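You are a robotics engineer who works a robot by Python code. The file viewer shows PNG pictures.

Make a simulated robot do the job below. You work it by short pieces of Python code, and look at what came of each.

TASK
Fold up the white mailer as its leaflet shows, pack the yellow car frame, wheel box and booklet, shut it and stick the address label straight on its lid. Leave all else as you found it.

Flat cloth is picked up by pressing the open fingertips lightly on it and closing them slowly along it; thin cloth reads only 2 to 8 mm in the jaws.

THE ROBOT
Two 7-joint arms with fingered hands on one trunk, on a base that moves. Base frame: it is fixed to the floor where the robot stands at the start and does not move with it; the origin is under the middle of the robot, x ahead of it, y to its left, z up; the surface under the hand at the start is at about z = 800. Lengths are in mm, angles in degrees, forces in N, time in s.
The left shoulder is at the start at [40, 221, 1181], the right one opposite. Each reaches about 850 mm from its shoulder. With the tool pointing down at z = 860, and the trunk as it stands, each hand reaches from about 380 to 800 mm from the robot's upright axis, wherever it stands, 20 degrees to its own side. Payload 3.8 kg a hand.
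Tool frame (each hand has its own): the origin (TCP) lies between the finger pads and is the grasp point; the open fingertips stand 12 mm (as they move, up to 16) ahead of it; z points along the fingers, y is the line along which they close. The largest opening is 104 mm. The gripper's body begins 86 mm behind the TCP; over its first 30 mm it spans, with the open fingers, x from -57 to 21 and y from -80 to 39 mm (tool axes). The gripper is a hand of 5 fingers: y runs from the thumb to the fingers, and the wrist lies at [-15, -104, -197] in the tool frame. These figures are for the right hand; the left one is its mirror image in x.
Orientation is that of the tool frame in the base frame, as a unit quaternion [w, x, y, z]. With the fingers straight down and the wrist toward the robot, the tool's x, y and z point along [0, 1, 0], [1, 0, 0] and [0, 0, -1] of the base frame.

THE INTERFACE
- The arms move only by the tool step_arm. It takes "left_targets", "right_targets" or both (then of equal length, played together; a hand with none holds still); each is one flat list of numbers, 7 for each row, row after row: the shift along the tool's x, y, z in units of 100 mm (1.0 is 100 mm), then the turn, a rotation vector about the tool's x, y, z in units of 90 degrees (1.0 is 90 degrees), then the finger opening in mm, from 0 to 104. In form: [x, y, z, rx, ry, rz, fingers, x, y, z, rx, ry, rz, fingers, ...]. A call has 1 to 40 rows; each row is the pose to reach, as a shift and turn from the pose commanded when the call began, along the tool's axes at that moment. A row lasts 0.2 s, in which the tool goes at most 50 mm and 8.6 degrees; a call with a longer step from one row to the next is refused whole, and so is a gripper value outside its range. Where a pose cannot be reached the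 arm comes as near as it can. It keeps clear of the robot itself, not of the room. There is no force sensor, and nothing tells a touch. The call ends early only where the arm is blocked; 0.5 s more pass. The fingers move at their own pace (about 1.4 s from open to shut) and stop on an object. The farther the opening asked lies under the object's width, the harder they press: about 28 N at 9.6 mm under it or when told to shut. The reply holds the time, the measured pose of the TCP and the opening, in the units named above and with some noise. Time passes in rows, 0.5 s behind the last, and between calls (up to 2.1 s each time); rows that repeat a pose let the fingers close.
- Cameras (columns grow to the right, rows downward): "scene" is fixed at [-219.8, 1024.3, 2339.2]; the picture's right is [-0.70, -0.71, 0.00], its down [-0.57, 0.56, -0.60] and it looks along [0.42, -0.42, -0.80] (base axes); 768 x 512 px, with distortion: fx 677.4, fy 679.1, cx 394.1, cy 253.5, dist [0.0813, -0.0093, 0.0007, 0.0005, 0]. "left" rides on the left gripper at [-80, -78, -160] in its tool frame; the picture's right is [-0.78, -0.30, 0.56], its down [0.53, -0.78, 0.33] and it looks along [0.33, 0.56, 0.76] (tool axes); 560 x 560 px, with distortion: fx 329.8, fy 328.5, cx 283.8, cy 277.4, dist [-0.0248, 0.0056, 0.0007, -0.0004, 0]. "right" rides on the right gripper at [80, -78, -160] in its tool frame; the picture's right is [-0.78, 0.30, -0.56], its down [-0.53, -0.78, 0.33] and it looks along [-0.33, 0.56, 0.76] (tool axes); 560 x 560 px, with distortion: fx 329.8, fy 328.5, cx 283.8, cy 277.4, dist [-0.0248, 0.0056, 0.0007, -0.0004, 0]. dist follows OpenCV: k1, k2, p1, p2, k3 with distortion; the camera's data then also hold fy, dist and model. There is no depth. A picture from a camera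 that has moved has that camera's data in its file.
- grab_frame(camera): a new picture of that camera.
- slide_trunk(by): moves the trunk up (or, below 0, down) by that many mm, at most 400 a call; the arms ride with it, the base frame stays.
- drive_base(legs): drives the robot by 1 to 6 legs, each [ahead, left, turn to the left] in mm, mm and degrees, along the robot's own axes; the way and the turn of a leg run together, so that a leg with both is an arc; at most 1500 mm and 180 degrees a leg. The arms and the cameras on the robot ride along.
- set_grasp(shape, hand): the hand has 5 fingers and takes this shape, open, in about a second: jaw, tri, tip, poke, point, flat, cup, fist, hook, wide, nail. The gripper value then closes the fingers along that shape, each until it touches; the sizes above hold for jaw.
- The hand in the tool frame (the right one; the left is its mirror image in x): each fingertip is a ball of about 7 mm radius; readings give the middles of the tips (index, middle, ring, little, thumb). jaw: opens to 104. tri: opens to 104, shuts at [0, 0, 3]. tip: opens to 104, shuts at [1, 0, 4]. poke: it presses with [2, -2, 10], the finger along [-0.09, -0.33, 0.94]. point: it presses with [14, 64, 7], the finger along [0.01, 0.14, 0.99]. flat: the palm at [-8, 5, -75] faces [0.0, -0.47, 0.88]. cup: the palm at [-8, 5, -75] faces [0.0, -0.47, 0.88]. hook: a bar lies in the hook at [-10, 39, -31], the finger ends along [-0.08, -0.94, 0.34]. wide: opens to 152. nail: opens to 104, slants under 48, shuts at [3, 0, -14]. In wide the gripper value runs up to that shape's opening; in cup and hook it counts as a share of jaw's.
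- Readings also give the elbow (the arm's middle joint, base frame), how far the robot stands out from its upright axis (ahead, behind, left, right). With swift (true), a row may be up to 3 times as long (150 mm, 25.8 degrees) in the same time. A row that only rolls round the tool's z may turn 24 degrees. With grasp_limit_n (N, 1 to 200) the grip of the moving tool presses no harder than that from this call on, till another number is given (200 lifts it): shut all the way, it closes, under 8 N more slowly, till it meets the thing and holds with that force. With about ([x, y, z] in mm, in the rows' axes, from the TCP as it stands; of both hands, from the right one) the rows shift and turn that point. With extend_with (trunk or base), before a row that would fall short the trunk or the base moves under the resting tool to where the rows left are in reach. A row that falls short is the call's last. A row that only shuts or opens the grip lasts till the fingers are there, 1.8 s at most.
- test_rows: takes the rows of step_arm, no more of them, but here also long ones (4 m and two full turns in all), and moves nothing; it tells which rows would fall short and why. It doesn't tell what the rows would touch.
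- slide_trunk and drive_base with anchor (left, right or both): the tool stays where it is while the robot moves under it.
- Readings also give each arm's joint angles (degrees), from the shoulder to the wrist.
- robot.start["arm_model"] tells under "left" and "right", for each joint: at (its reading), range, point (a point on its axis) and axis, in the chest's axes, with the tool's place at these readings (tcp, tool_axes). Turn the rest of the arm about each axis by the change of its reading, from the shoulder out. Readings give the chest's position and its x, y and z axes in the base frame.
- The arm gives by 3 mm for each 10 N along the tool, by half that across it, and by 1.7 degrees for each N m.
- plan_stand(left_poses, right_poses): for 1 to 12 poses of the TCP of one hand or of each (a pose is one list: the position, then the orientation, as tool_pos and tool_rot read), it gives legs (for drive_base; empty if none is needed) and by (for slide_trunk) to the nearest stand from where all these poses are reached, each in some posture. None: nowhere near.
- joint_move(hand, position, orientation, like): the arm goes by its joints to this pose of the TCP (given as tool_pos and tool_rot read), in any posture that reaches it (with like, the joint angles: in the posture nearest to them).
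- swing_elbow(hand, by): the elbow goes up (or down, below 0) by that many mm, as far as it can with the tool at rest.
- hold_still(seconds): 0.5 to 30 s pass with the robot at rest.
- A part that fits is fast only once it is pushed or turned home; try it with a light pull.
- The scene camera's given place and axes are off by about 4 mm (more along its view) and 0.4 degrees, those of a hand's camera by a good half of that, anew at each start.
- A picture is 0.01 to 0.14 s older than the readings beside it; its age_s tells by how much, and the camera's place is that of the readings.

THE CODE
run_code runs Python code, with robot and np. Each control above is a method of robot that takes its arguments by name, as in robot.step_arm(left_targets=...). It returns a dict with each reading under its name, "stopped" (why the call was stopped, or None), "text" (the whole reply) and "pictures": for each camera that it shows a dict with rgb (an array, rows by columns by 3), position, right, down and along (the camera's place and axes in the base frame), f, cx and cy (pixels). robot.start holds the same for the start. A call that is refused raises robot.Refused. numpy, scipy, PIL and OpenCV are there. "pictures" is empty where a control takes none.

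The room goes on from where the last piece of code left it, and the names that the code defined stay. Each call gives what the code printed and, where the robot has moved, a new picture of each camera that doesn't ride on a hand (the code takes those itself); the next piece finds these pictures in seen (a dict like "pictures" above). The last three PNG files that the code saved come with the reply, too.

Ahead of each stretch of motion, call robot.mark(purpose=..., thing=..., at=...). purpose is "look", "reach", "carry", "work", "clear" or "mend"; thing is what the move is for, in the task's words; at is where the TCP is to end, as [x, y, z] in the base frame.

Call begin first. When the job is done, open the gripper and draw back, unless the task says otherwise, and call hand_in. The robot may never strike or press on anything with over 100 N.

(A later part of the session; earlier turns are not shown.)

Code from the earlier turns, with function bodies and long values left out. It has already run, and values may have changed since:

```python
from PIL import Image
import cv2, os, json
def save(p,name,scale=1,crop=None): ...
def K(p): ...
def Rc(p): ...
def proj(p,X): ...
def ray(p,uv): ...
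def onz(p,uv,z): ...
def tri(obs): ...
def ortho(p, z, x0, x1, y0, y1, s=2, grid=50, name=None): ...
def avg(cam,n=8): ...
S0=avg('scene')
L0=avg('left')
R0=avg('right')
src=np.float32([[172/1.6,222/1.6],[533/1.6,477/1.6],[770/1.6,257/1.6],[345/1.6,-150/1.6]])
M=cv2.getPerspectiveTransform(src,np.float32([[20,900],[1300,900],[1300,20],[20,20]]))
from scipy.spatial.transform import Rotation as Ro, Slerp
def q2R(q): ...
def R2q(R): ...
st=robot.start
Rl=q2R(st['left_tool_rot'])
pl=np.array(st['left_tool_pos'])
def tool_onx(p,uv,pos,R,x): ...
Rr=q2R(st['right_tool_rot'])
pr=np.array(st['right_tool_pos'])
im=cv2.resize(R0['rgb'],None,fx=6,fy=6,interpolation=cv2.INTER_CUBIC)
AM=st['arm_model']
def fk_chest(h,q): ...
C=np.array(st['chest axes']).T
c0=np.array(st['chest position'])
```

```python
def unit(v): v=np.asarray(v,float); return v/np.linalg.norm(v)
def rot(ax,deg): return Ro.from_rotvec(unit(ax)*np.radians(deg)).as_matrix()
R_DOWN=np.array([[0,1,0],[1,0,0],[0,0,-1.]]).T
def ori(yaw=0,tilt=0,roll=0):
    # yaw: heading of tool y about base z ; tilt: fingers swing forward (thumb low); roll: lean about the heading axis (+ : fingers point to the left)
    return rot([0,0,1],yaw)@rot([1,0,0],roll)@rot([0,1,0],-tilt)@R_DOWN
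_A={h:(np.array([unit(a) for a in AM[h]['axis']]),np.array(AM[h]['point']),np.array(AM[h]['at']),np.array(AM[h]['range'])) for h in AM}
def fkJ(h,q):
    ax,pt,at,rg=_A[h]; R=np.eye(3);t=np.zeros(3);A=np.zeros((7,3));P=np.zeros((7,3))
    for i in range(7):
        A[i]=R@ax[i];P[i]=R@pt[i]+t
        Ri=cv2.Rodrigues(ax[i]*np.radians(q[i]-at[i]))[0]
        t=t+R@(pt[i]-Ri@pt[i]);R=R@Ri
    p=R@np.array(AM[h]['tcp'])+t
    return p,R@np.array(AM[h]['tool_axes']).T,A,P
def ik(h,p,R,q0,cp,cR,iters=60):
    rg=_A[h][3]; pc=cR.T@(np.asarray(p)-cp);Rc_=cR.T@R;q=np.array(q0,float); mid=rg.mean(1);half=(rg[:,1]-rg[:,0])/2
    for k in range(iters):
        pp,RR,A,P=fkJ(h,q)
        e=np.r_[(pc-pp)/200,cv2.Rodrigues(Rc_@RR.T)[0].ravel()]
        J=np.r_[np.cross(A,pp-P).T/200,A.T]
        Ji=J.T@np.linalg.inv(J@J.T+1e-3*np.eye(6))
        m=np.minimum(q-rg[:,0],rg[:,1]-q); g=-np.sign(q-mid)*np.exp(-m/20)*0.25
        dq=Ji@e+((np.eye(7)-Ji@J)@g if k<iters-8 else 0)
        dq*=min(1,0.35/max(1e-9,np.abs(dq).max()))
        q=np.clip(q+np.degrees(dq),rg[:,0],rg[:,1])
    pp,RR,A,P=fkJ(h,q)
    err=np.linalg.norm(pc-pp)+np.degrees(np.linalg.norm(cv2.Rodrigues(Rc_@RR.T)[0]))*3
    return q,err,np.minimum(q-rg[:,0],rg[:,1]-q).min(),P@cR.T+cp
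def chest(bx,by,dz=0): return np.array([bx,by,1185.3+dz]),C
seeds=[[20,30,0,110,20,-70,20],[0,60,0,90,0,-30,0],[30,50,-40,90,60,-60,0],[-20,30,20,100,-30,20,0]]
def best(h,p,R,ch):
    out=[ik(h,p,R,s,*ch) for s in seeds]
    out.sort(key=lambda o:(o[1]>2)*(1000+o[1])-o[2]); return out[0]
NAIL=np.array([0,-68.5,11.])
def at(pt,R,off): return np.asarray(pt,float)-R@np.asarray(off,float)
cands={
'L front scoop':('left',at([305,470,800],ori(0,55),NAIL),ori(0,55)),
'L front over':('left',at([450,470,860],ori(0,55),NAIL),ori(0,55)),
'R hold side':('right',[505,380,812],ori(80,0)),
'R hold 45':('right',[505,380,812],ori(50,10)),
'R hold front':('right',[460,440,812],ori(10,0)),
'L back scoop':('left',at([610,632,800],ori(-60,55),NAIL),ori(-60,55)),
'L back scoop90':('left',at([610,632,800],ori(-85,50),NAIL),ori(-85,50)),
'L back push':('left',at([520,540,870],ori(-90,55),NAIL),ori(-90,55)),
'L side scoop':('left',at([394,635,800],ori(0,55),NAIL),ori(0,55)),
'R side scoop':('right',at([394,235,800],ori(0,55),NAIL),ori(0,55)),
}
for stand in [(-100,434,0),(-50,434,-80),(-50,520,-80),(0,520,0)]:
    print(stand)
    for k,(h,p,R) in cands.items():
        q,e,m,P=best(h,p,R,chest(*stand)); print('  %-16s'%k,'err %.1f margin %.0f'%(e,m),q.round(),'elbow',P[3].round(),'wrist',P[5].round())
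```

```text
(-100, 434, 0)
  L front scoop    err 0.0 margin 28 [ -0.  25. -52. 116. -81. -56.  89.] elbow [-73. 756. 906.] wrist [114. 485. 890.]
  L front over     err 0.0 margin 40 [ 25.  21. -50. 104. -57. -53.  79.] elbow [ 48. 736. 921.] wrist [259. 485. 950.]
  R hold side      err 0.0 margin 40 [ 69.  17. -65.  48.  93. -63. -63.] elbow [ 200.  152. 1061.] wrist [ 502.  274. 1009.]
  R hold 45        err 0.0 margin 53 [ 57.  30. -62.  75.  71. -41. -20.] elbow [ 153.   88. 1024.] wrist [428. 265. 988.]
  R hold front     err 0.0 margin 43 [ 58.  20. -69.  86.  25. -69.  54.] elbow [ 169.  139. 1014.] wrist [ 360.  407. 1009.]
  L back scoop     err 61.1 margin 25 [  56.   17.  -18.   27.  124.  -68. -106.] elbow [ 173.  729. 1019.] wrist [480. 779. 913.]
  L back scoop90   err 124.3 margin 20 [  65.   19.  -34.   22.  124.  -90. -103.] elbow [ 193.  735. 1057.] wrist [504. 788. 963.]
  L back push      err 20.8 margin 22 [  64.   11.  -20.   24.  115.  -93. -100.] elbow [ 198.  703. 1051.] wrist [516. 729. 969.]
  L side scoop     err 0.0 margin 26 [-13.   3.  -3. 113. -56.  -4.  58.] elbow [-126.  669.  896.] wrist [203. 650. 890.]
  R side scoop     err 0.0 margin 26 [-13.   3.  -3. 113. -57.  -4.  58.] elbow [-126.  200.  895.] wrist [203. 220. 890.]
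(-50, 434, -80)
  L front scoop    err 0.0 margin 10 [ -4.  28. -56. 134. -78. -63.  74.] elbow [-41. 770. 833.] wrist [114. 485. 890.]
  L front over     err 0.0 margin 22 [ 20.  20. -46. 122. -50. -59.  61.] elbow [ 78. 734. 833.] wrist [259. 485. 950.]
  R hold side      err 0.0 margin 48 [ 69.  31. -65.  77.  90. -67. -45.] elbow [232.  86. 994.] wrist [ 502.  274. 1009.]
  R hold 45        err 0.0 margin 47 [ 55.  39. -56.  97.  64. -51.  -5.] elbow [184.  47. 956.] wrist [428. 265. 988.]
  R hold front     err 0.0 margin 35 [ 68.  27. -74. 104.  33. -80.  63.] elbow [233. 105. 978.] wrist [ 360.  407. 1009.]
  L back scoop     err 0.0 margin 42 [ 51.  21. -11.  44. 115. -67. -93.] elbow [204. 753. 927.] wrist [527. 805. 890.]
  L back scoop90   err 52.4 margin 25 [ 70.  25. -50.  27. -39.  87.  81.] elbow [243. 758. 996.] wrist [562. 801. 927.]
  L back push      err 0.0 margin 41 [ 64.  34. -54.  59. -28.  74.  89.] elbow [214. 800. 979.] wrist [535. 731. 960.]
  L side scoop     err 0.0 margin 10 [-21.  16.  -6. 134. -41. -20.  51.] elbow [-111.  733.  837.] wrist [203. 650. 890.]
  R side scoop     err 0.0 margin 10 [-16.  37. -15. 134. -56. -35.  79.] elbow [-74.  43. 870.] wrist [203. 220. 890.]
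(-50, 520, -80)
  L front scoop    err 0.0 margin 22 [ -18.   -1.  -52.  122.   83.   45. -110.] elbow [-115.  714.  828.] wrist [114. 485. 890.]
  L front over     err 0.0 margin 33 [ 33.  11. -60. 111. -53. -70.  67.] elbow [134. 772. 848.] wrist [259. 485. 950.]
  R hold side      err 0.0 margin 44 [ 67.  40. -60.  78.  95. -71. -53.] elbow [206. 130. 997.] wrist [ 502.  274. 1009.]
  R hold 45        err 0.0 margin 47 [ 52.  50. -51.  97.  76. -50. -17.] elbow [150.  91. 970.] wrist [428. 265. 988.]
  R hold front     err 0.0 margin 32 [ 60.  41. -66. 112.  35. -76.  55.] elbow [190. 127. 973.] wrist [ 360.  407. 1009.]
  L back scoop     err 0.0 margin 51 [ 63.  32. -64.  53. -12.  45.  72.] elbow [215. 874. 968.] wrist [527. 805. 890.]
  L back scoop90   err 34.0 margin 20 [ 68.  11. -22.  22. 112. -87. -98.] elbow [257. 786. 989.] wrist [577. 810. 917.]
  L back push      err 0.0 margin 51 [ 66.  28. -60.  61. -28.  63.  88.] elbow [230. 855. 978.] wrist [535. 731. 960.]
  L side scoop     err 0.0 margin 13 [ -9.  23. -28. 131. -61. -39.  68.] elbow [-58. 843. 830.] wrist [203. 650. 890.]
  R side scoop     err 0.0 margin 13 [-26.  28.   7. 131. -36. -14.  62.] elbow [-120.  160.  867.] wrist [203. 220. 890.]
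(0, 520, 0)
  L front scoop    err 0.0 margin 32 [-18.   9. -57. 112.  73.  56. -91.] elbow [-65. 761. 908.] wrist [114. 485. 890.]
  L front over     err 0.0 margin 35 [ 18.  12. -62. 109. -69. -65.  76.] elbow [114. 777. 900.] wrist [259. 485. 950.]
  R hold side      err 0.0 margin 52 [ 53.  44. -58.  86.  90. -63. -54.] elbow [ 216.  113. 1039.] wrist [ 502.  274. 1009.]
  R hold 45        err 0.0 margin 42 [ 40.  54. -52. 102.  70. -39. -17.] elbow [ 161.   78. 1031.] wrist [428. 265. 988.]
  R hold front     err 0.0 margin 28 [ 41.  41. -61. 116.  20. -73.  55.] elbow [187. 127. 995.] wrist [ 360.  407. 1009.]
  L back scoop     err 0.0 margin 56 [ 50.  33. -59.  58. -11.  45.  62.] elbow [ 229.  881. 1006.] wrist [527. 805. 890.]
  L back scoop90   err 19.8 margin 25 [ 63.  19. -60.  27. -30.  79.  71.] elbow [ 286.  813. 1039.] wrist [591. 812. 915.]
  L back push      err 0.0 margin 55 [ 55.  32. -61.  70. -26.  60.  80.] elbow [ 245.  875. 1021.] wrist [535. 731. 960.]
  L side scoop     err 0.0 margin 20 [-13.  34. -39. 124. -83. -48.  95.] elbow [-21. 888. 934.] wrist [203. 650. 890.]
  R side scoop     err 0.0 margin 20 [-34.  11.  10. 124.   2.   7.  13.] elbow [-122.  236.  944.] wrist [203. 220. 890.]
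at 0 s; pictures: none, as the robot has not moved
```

```python
CMD={};GR={'left':104,'right':104};last=st
def meas(h,r=None):
    r=r or last; return np.array(r[h+'_tool_pos'],float),q2R(r[h+'_tool_rot'])
def sync(*hs):
    for h in (hs or ('left','right')): CMD[h]=meas(h)
def tips(h):
    p,R=meas(h); return np.array(last[h+'_fingertips'])@R.T+p
def ang(Ra,Rb): return np.degrees(Ro.from_matrix(Ra.T@Rb).magnitude())
def rep(hs=('left','right')):
    print('t',last['time'],'stopped',last['stopped'],'base',last['robot x, y, heading'],'chest',last['chest position'])
    for h in hs:
        p,R=meas(h); print(' ',h,p,'dev',p-CMD[h][0],'%.1fdeg'%ang(R,CMD[h][1]),'open',last[h+'_opening'],'q',np.round(last[h+'_joint angles']),'elb',np.round(last[h+'_elbow']))
def do(r,resync=True):
    global last; last=r
    if resync: sync()
    return r
def path(h,wps,v=35,w=7,start=None,smooth=True):
    # wps: (p,R[,grip[,v]]) ; returns list of (p,R,g), one for each row
    p0,R0=start or CMD[h]; P=[p0];Rs=[R0];G=[GR[h]];T=[0]
    for wp in wps:
        p=P[-1] if wp[0] is None else np.asarray(wp[0],float);R=Rs[-1] if wp[1] is None else wp[1]
        g=wp[2] if len(wp)>2 and wp[2] is not None else G[-1]; vv=wp[3] if len(wp)>3 else v
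        T.append(T[-1]+max(np.linalg.norm(p-P[-1])/vv,ang(Rs[-1],R)/w,1e-3));P.append(p);Rs.append(R);G.append(g)
    n=max(1,int(np.ceil(T[-1]-1e-6)));T=np.array(T);ts=np.linspace(0,T[-1],n+1)[1:]
    sl=Slerp(T,Ro.from_matrix(np.array(Rs)));P=np.array(P)
    return [(np.array([np.interp(t,T,P[:,k]) for k in range(3)]),sl(min(t,T[-1])).as_matrix(),G[min(len(G)-1,np.searchsorted(T,t-1e-9))]) for t in ts]
def stretch(h,rows,n):
    if len(rows)==n: return rows
    al=[(CMD[h][0],CMD[h][1],GR[h])]+rows;T=np.arange(len(al));sl=Slerp(T,Ro.from_matrix(np.array([a[1] for a in al])));P=np.array([a[0] for a in al])
    return [(np.array([np.interp(t,T,P[:,k]) for k in range(3)]),sl(min(t,T[-1])).as_matrix(),al[int(np.ceil(t-1e-9))][2]) for t in np.linspace(0,T[-1],n+1)[1:]]
def enc(h,rows):
    p0,R0=CMD[h];o=[]
    for p,R,g in rows: o+=list(R0.T@(p-p0)/100)+list(np.degrees(Ro.from_matrix(R0.T@R).as_rotvec())/90)+[g]
    return [float(x) for x in o]
def test(left=None,right=None):
    for h,rows in (('left',left),('right',right)):
        if rows:
            k=int(np.ceil(len(rows)/40)); rr=rows[::-1][::k][::-1]
            print(h,len(rows),'rows:',robot.test_rows(**{h+'_targets':enc(h,rr)})['text'])
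def run(left=None,right=None,pad=False,quiet=False,**kw):
    global last
    d={h:r for h,r in (('left',left),('right',right)) if r}
    n=max(len(r) for r in d.values())
    d={h:(r+[r[-1]]*(n-len(r)) if pad else stretch(h,r,n)) for h,r in d.items()}
    for i in range(0,n,40):
        last=robot.step_arm(**{h+'_targets':enc(h,r[i:i+40]) for h,r in d.items()},**kw)
        for h,r in d.items(): e=r[i:i+40][-1];CMD[h]=(e[0],e[1]);GR[h]=e[2]
        if last['stopped']:
            print('STOPPED',last['text']); rep(); sync(*d); return False
    if not quiet: rep()
    return True
def snap(n=3):
    global Lp,Rp,Sp
    Lp=avg('left',n);Rp=avg('right',n);Sp=avg('scene',n)
def both(name='h.png',s=1.3):
    Image.fromarray(cv2.resize(np.hstack([Lp['rgb'],Rp['rgb']]),None,fx=s,fy=s,interpolation=cv2.INTER_CUBIC)).save(name)
robot.mark(purpose='reach',thing='white mailer',at=[283,691,1018])
do(robot.drive_base(legs=[[-110,434,0]])); rep()
snap(); both()
```

```text
t 3.2 stopped None base [-110.4, 433.9, 0.1] chest [-109.7, 434.7, 1185.4]
  left [ 278.4  692.6 1015.9] dev [0. 0. 0.] 0.0deg open 103.4 q [  19.   31.    7.  143.   35. -115.   23.] elb [ 12. 808. 947.]
  right [ 367.9  336.5 1043.7] dev [0. 0. 0.] 0.0deg open 103.9 q [  52.   22.  -33.  122.   26. -115.   44.] elb [ 148.  119. 1009.]
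at 3 s; pictures: scene, h.png
```

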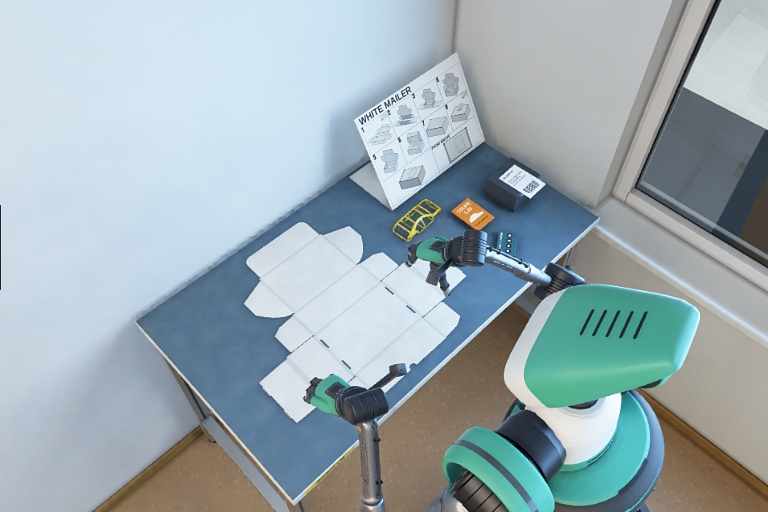

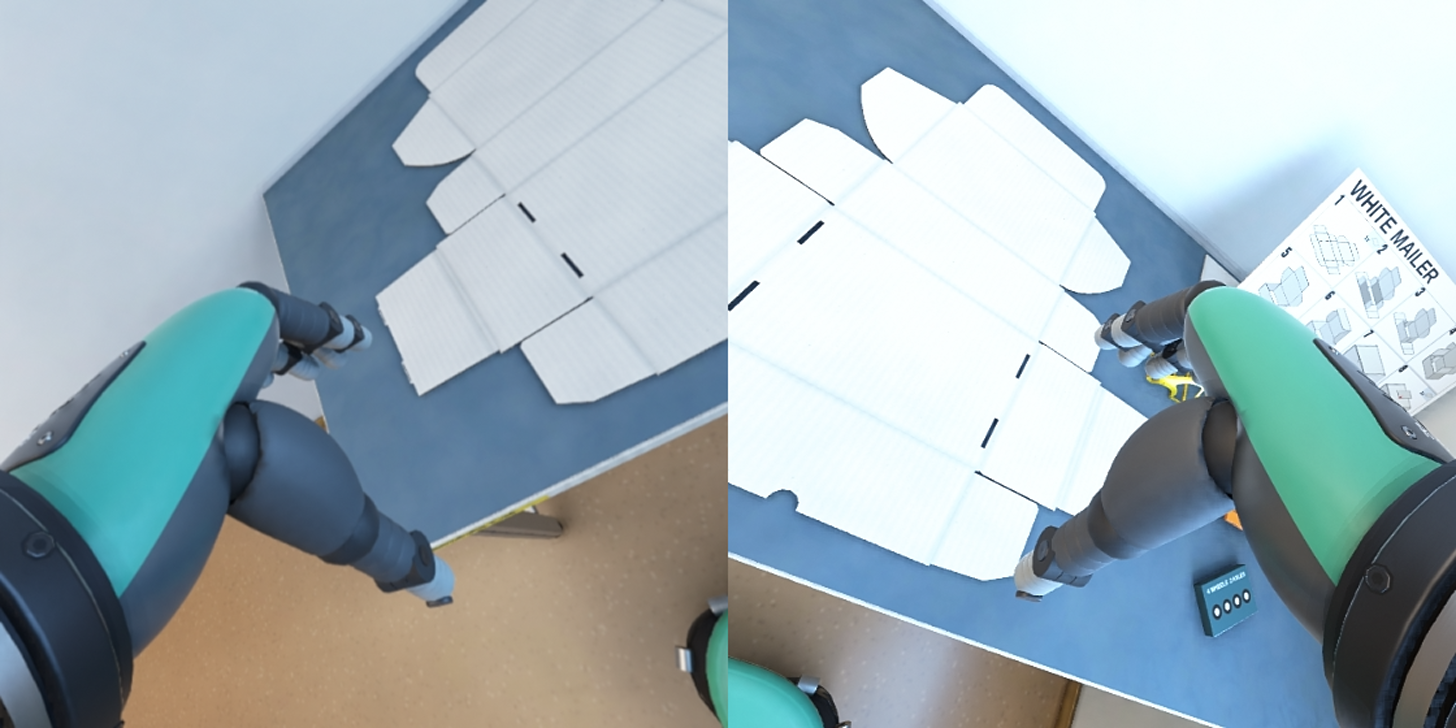

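```python
L1,R1,S1=avg('left',8),avg('right',8),avg('scene',8)
def darkc(p,X,r=14):
    uv=proj(p,X)[0]; u,v=int(round(uv[0])),int(round(uv[1]))
    if min(u,v)<r or u>p['rgb'].shape[1]-r or v>p['rgb'].shape[0]-r: return None
    g=p['rgb'][v-r:v+r+1,u-r:u+r+1].astype(float).mean(2); bg=np.median(g)
    m=(g<bg*0.75).astype(np.uint8); n,lab,stt,cen=cv2.connectedComponentsWithStats(m)
    if n<2: return None
    i=1+np.argmin(np.linalg.norm(cen[1:]-r,axis=1)); w=(cv2.dilate((lab==i).astype(np.uint8),np.ones((3,3)))*(bg-g).clip(0))
    yy,xx=np.mgrid[:2*r+1,:2*r+1]; return np.array([(w*xx).sum()/w.sum()+u-r,(w*yy).sum()/w.sum()+v-r])
for X,cams in [([434,318,801],['L0','R1','S1']),([518,318,801],['L0','R1','S1']),([434,551,801],['L0','L1','S1']),([518,551,801],['L1','R1','S1'])]:
    obs=[(globals()[c],darkc(globals()[c],X,8 if c[0]=='S' else 17)) for c in cams]
    print(X,[ (c,onz(p,uv,801)[0]) for c,(p,uv) in zip(cams,obs)],tri(obs),tri(obs[:2]))
ortho(R1,801,280,900,200,660,2,name='a.png')
ortho(L1,801,280,900,380,780,2,name='b.png')
ortho(L0,801,290,670,110,450,3.2,grid=20,name='c.png')
```

```text
[434, 318, 801] [('L0', array([433.3, 317.3, 801. ])), ('R1', array([437.6, 321.9, 801. ])), ('S1', array([433.1, 319.5, 801. ]))] (array([435.9, 319.3, 797.5]), [1.6, 3.4, 2.0]) (array([437.7, 320.3, 794.3]), [2.2, 2.2])
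[518, 318, 801] [('L0', array([517.1, 317.7, 801. ])), ('R1', array([521.7, 322.6, 801. ])), ('S1', array([515.8, 319.5, 801. ]))] (array([519.4, 319.8, 798.8]), [1.4, 4.1, 2.8]) (array([523.5, 321. , 793.7]), [2.1, 2.1])
[434, 551, 801] [('L0', array([431.7, 551.1, 801. ])), ('L1', array([435.2, 550.8, 801. ])), ('S1', array([432.7, 552.1, 801. ]))] (array([432.9, 551.5, 801.5]), [1.3, 1.7, 0.8]) (array([432.7, 550.8, 802.3]), [1.4, 1.4])
[518, 551, 801] [('L1', array([519.9, 551.3, 801. ])), ('R1', array([519.4, 556.7, 801. ])), ('S1', array([516.2, 552.1, 801. ]))] (array([513.5, 553.5, 808.9]), [1.0, 1.2, 1.2]) (array([513.3, 553.1, 810. ]), [0.9, 0.9])
at 3 s; pictures: a.png, b.png, c.png
```

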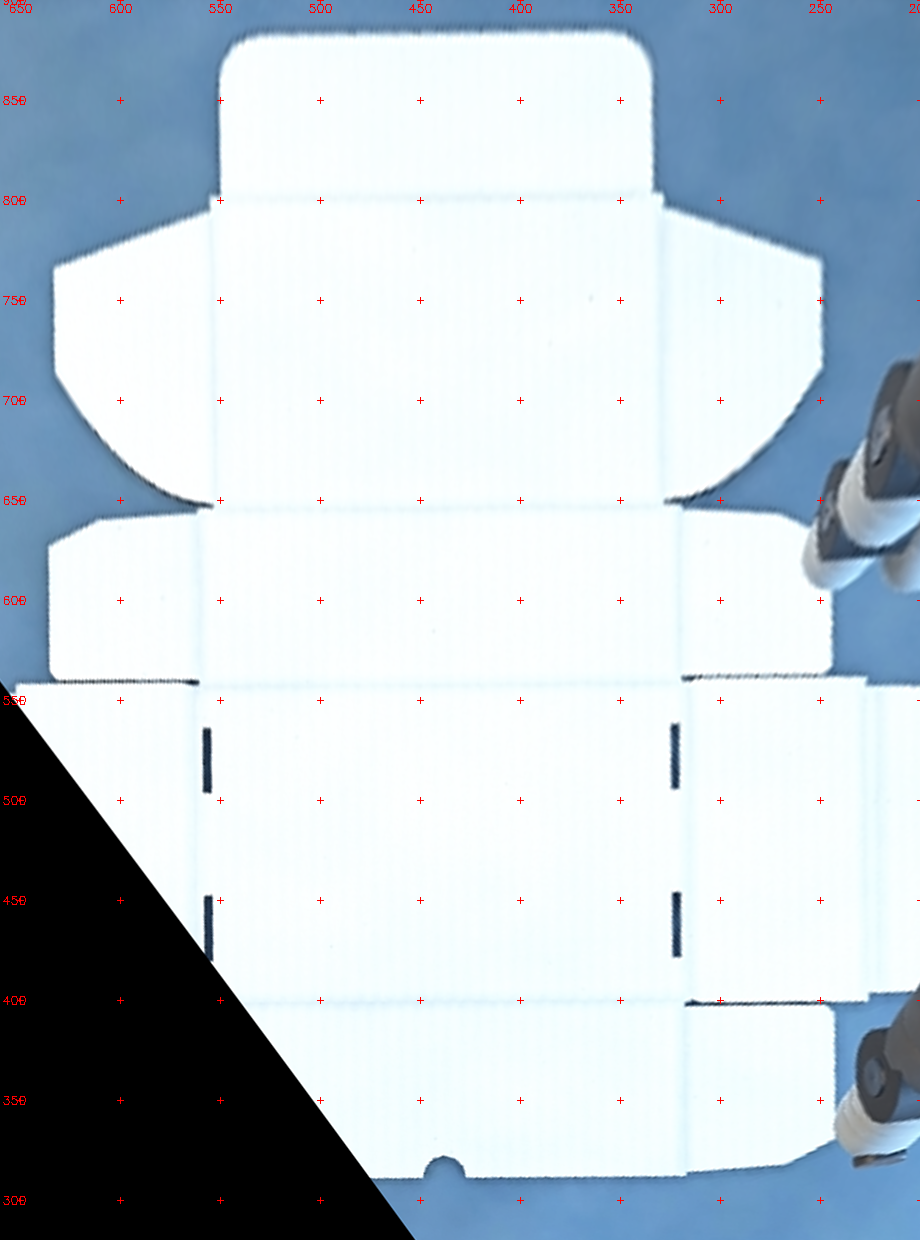

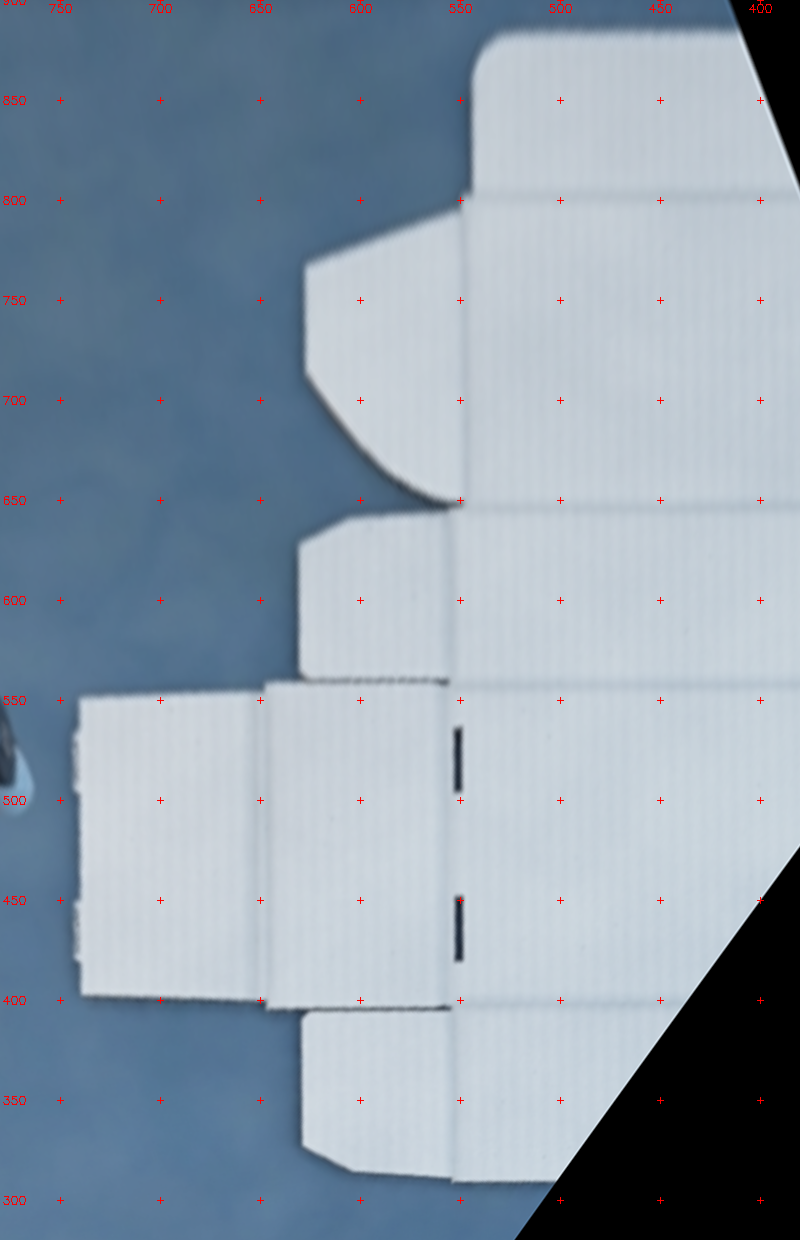

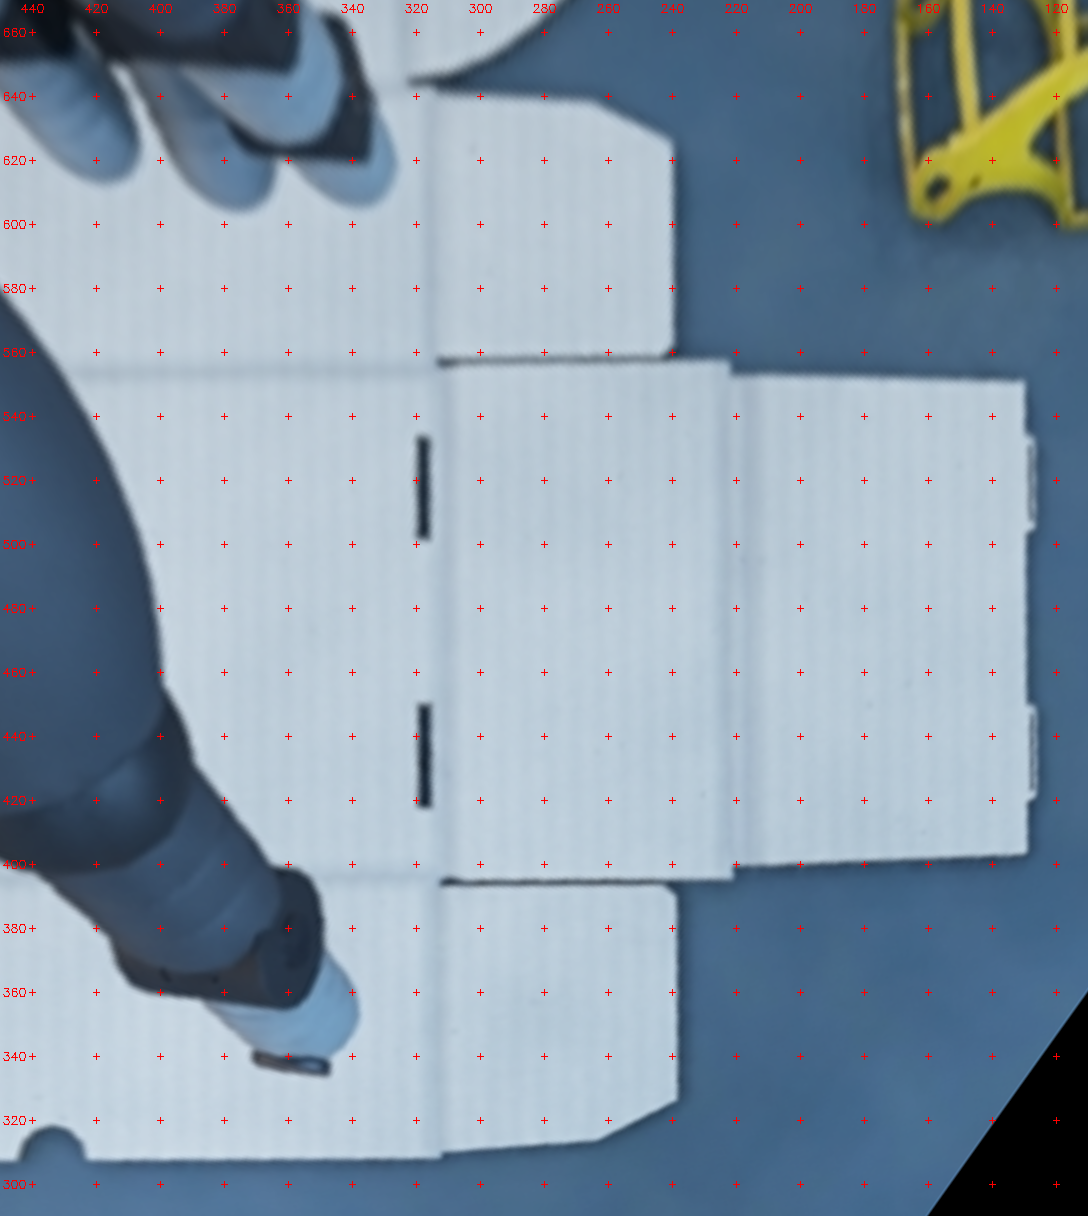

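```python
RH=ori(65,0); RLs=ori(-15,55)
rr=path('right',[([480,365,900],ori(50,0),40),([508,372,824],RH,40,20)])
ll=path('left',[(at([280,540,880],ori(-12,42),NAIL),ori(-12,42)),(at([296,493,810],RLs,NAIL),RLs,104,20)])
test(ll,rr)
```

```text
left 11 rows: left hand would fall short: row 1, 2, 3, 4, 5, 6, 7, 8, 9, 10, 11 (row 1: joint 4 at its end (1 is at the shoulder); short by 18.0 mm and 5.0 degrees; another posture of the arm reaches the last pose; with extend_with the robot looks for a place from which the rows are in reach)
left fingertips at the last pose, as now bent (base frame): [[358.0, 470.0, 919.0], [364.0, 486.0, 919.0], [366.0, 503.0, 922.0], [353.0, 522.0, 931.0], [294.0, 494.0, 824.0]]
right 12 rows: every row is in reach
right fingertips at the last pose, as now bent (base frame): [[526.0, 427.0, 821.0], [542.0, 421.0, 820.0], [557.0, 414.0, 824.0], [570.0, 405.0, 843.0], [482.0, 319.0, 822.0]]
at 3 s; pictures: scene
```

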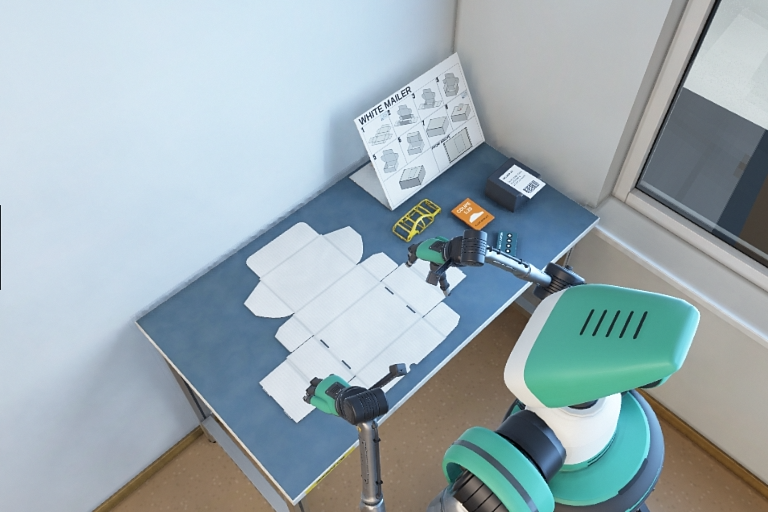

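```python
def curchest(): return np.array(last['chest position']),np.array(last['chest axes']).T
def sim(h,rows,q0=None,ch=None,every=2):
    q=np.array(q0 if q0 is not None else last[h+'_joint angles']);ch=ch or curchest()
    for i,(p,R,g) in enumerate(rows):
        q,e,m,P=ik(h,p,R,q,*ch,iters=16)
        if i%every==0 or i==len(rows)-1 or e>2: print('  ',i,'p',p.round(),'e%.0f m%.0f'%(e,m),q.round(),'elb',P[3].round(),'wr',P[5].round())
    return q
ll=path('left',[([335,640,960],ori(-5,12)),([345,550,900],ori(-12,35)),(at([296,493,810],RLs,NAIL),RLs,104,20)])
sim('left',ll);test(ll)
```

```text
0 p [299. 674. 996.] e0 m1 [ 14.  47.   0. 143.  39. -97.  35.] elb [-16. 869. 988.] wr [ 180.  693. 1184.]
   2 p [336. 634. 956.] e0 m4 [ 14.  56. -17. 140.  27. -75.  45.] elb [ -20.  893. 1015.] wr [ 190.  663. 1124.]
   4 p [341. 583. 922.] e0 m4 [  8.  52. -28. 140.  -0. -59.  53.] elb [-41. 879. 992.] wr [ 165.  628. 1051.]
   6 p [341. 537. 895.] e0 m10 [  1.  44. -36. 134. -29. -46.  63.] elb [-67. 848. 959.] wr [144. 597. 983.]
   8 p [331. 503. 880.] e0 m17 [ -5.  37. -39. 127. -60. -36.  80.] elb [-97. 815. 936.] wr [123. 571. 928.]
   9 p [325. 485. 872.] e0 m22 [ -6.  34. -41. 122. -78. -34.  93.] elb [-104.  801.  928.] wr [115. 557. 900.]
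left 10 rows: every row is in reach
left fingertips at the last pose, as now bent (base frame): [[358.0, 470.0, 919.0], [364.0, 486.0, 919.0], [366.0, 503.0, 922.0], [353.0, 522.0, 931.0], [294.0, 494.0, 824.0]]
at 3 s; pictures: scene
```

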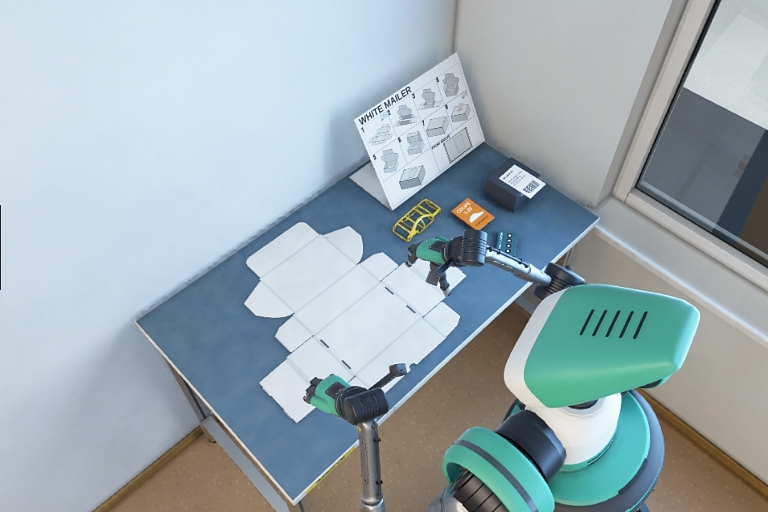

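```python
robot.mark(purpose='reach',thing='white mailer',at=[325,485,872])
run(ll,rr); print(tips('left'),tips('right'),last['right_fingertips'])
snap(); both()
save(Sp,'s.png',4,(260,200,500,450))
```

```text
t 6.2 stopped None base [-110.2, 433.6, 0.1] chest [-111.5, 432.8, 1186.1]
  left [324.3 487.3 872.3] dev [-0.9  2.1 -0.1] 0.3deg open 103.5 q [-25.   1. -18. 123. -37.  -1.  28.] elb [-203.  650.  916.]
  right [505.8 372.1 823.5] dev [-2.2  0.1 -0.5] 0.2deg open 40.0 q [ 56.  13. -37.  57.  62. -69. -46.] elb [ 165.  164. 1014.]
[[358.  472.8 917.9]
 [363.4 487.8 917.7]
 [364.9 505.2 921.9]
 [352.2 524.  930. ]
 [292.8 495.  822.7]] [[512.2 399.3 818.8]
 [528.3 392.1 819.1]
 [542.6 386.7 822.8]
 [558.  380.8 835.6]
 [493.7 347.5 820.7]] [[5.7, 27.4, 4.7], [-11.9, 27.6, 4.3], [-27.2, 28.8, 0.6], [-43.5, 30.0, -12.3], [0.5, -27.4, 2.8]]
at 6 s; pictures: scene, h.png, s.png
```

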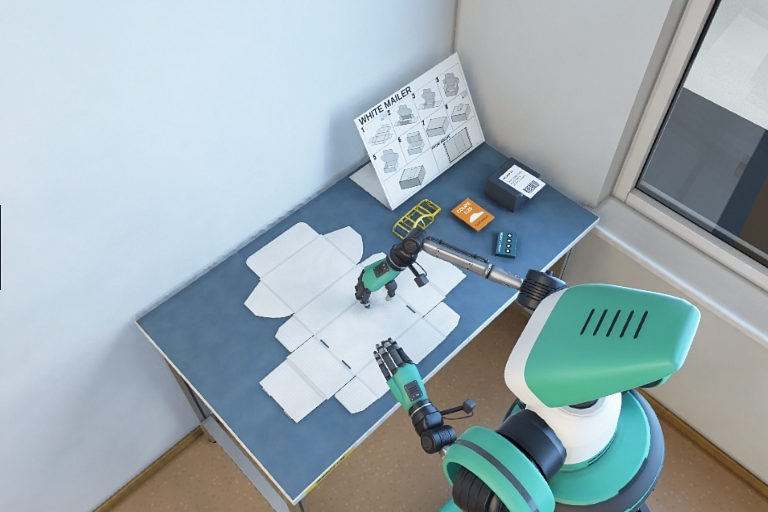

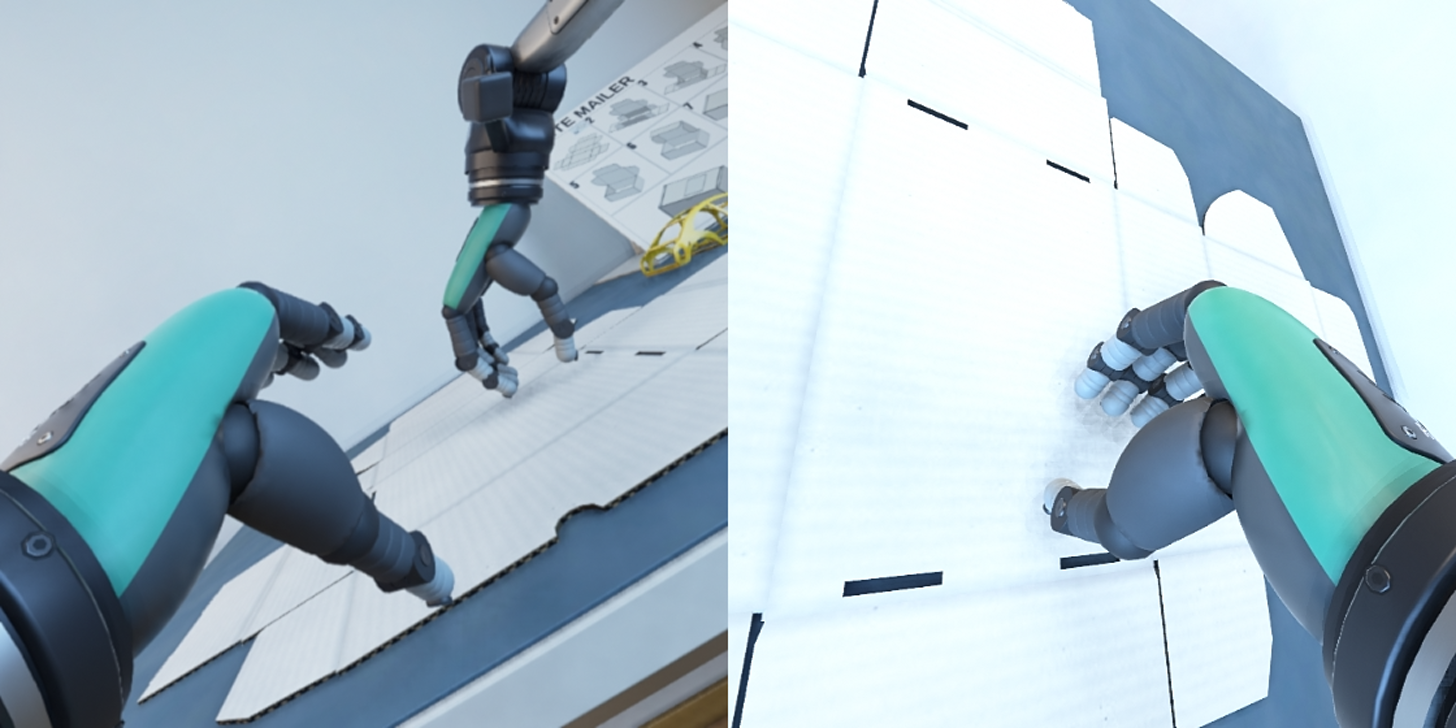

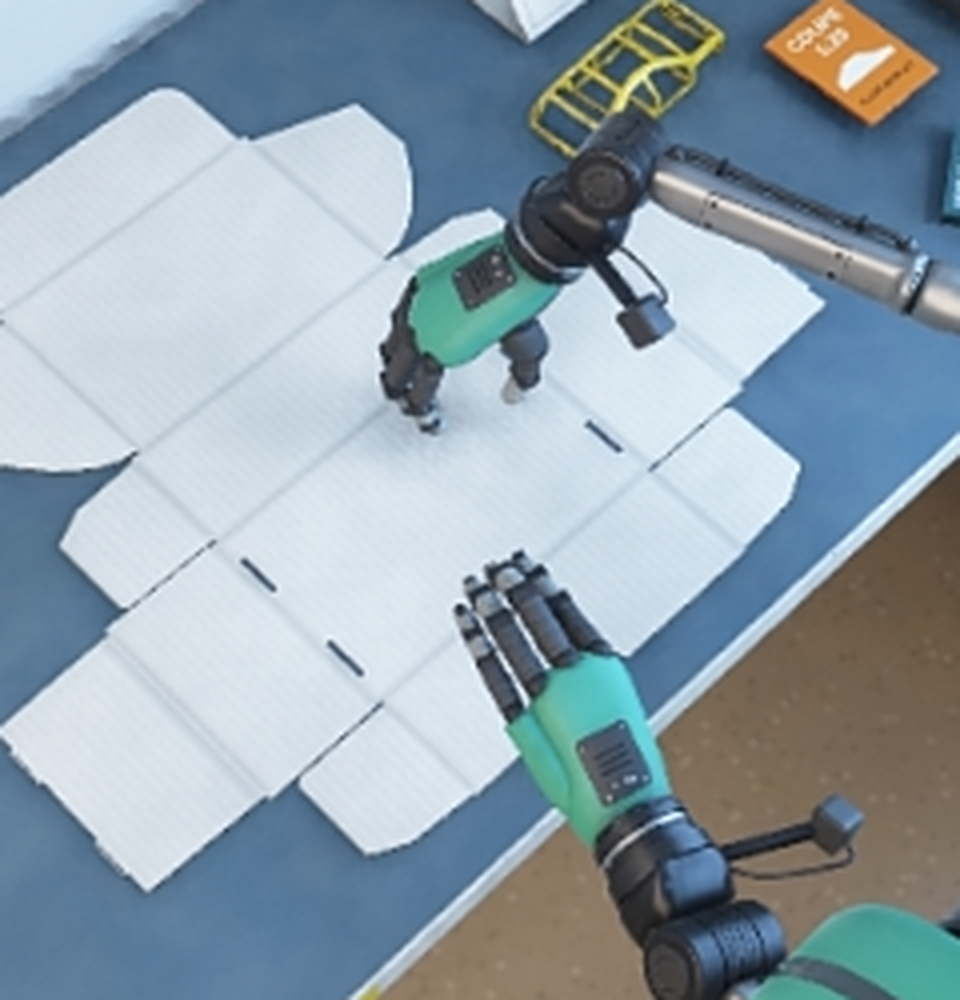

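```python
L2,R2=avg('left',8),avg('right',8)
save(L2,'a.png',7,(320,150,480,320))
save(L2,'b.png',6,(280,360,500,500))
print(proj(L2,[[308,434,803],[308,434,800],[308,495,803],[308,495,800]]))
print(proj(L2,tips('right')))
for X,cams in [([434,318,802],['L0','L2']),([518,318,802],['L0','L2']),([434,551,802],['L0','L1'])]:
    obs=[(globals()[c],darkc(globals()[c],X,17)) for c in cams]
    print(tri(obs))
```

```text
[[444.8 400.8]
 [448.  405.5]
 [347.4 461.2]
 [350.6 465.8]]
[[388.6 300.4]
 [390.3 295.3]
 [389.4 289.4]
 [384.5 277.7]
 [432.7 273.6]]
(array([432.6, 316.5, 803.3]), [0.1, 0.1])
(array([515.8, 316.8, 803.6]), [0.1, 0.1])
(array([432.7, 550.8, 802.3]), [1.4, 1.4])
at 6 s; pictures: a.png, b.png
```

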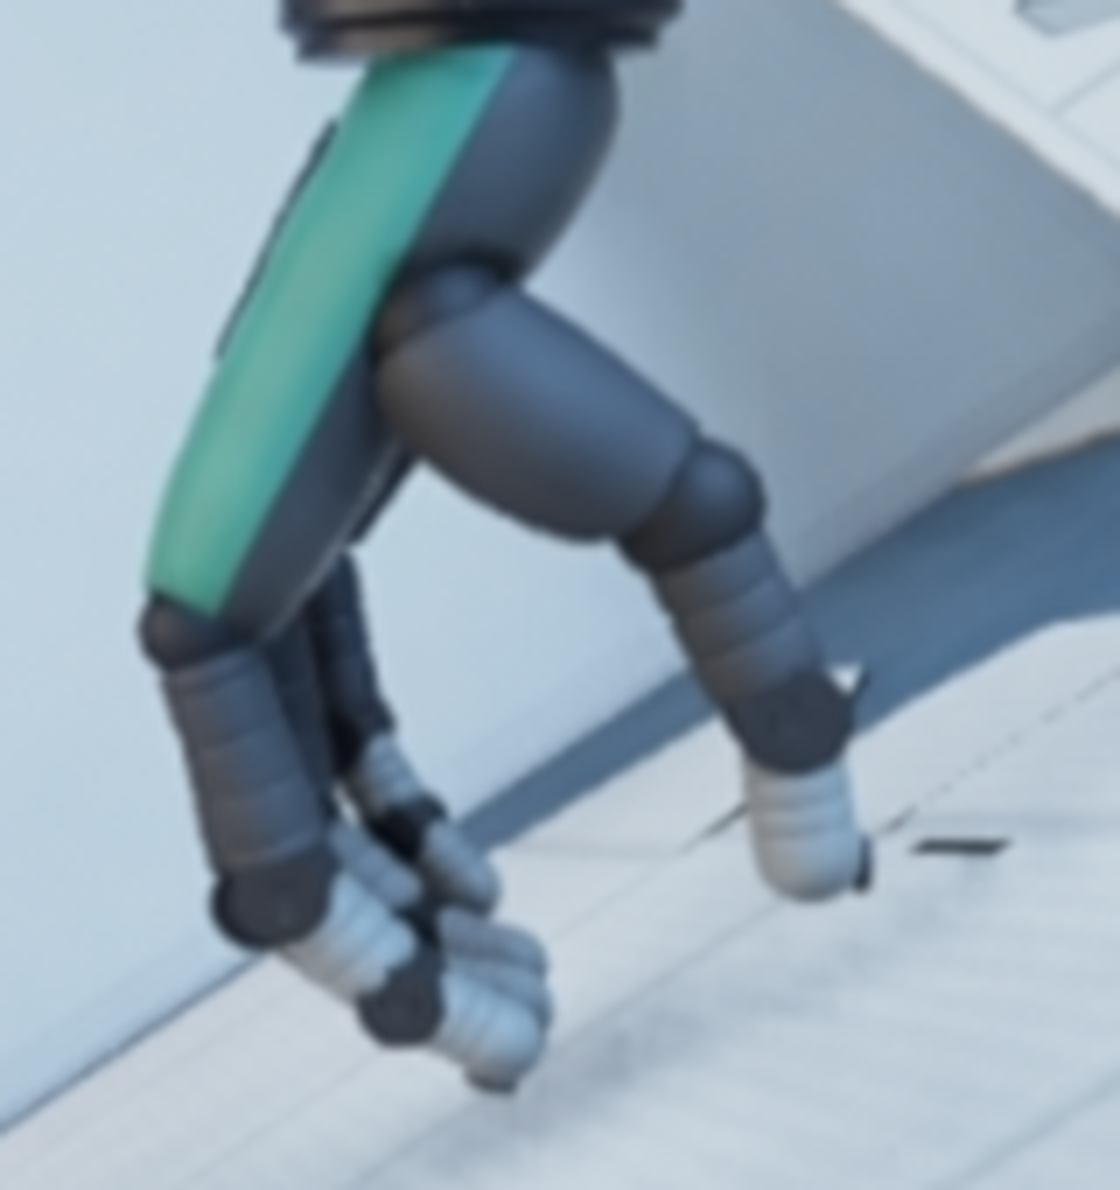

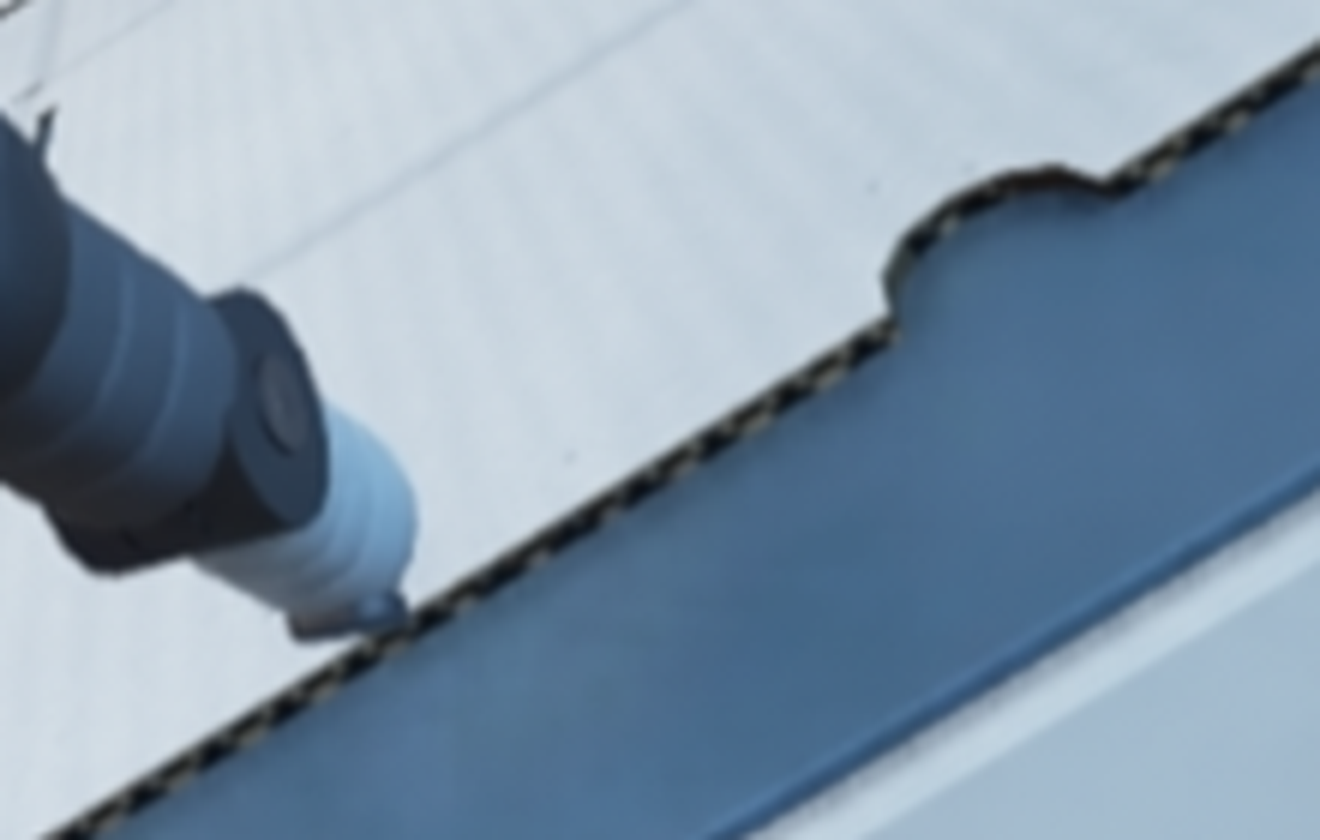

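```python
sync()
NAIL70=np.array([0,-51.3,10.])
robot.mark(purpose='reach',thing='white mailer',at=[320,487,847])
rr=path('right',[([506,372,813.5],RH,40,4)])
ll=path('left',[(at([300,493,804],RLs,NAIL70),RLs,70,12),(at([300,493,799],RLs,NAIL70),RLs,70,3)])
run(ll,rr); print(tips('left'),last['left_fingertips']);print(tips('right'),last['right_fingertips'])
snap(5)
save(Lp,'a.png',6,(240,330,460,480)); both()
```

```text
t 7.5 stopped None base [-110.2, 433.6, 0.1] chest [-111.6, 432.6, 1186.2]
  left [321.9 485.7 846.9] dev [ 1.4 -1.8  0.1] 0.2deg open 72.0 q [-26.  -2. -16. 118. -37.   6.  27.] elb [-204.  631.  920.]
  right [507.4 371.2 815.1] dev [ 1.4 -0.8  1.6] 0.3deg open 40.1 q [ 55.  13. -37.  56.  61. -68. -47.] elb [ 165.  164. 1008.]
[[347.  473.4 879.4]
 [351.2 489.8 878.9]
 [353.  504.9 882.3]
 [347.1 522.6 890.6]
 [301.8 491.  811.9]] [[-5.5, 42.3, 3.9], [11.5, 41.9, 4.0], [26.5, 43.4, 0.2], [42.0, 44.4, -13.0], [0.0, -40.6, 3.0]]
[[513.9 398.4 810.3]
 [529.9 391.1 810.8]
 [544.3 385.7 814.6]
 [559.5 379.9 827.6]
 [495.3 346.6 812.3]] [[5.7, 27.4, 4.7], [-11.9, 27.6, 4.3], [-27.2, 28.8, 0.6], [-43.5, 30.0, -12.3], [0.5, -27.4, 2.8]]
at 7 s; pictures: scene, a.png, h.png
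```

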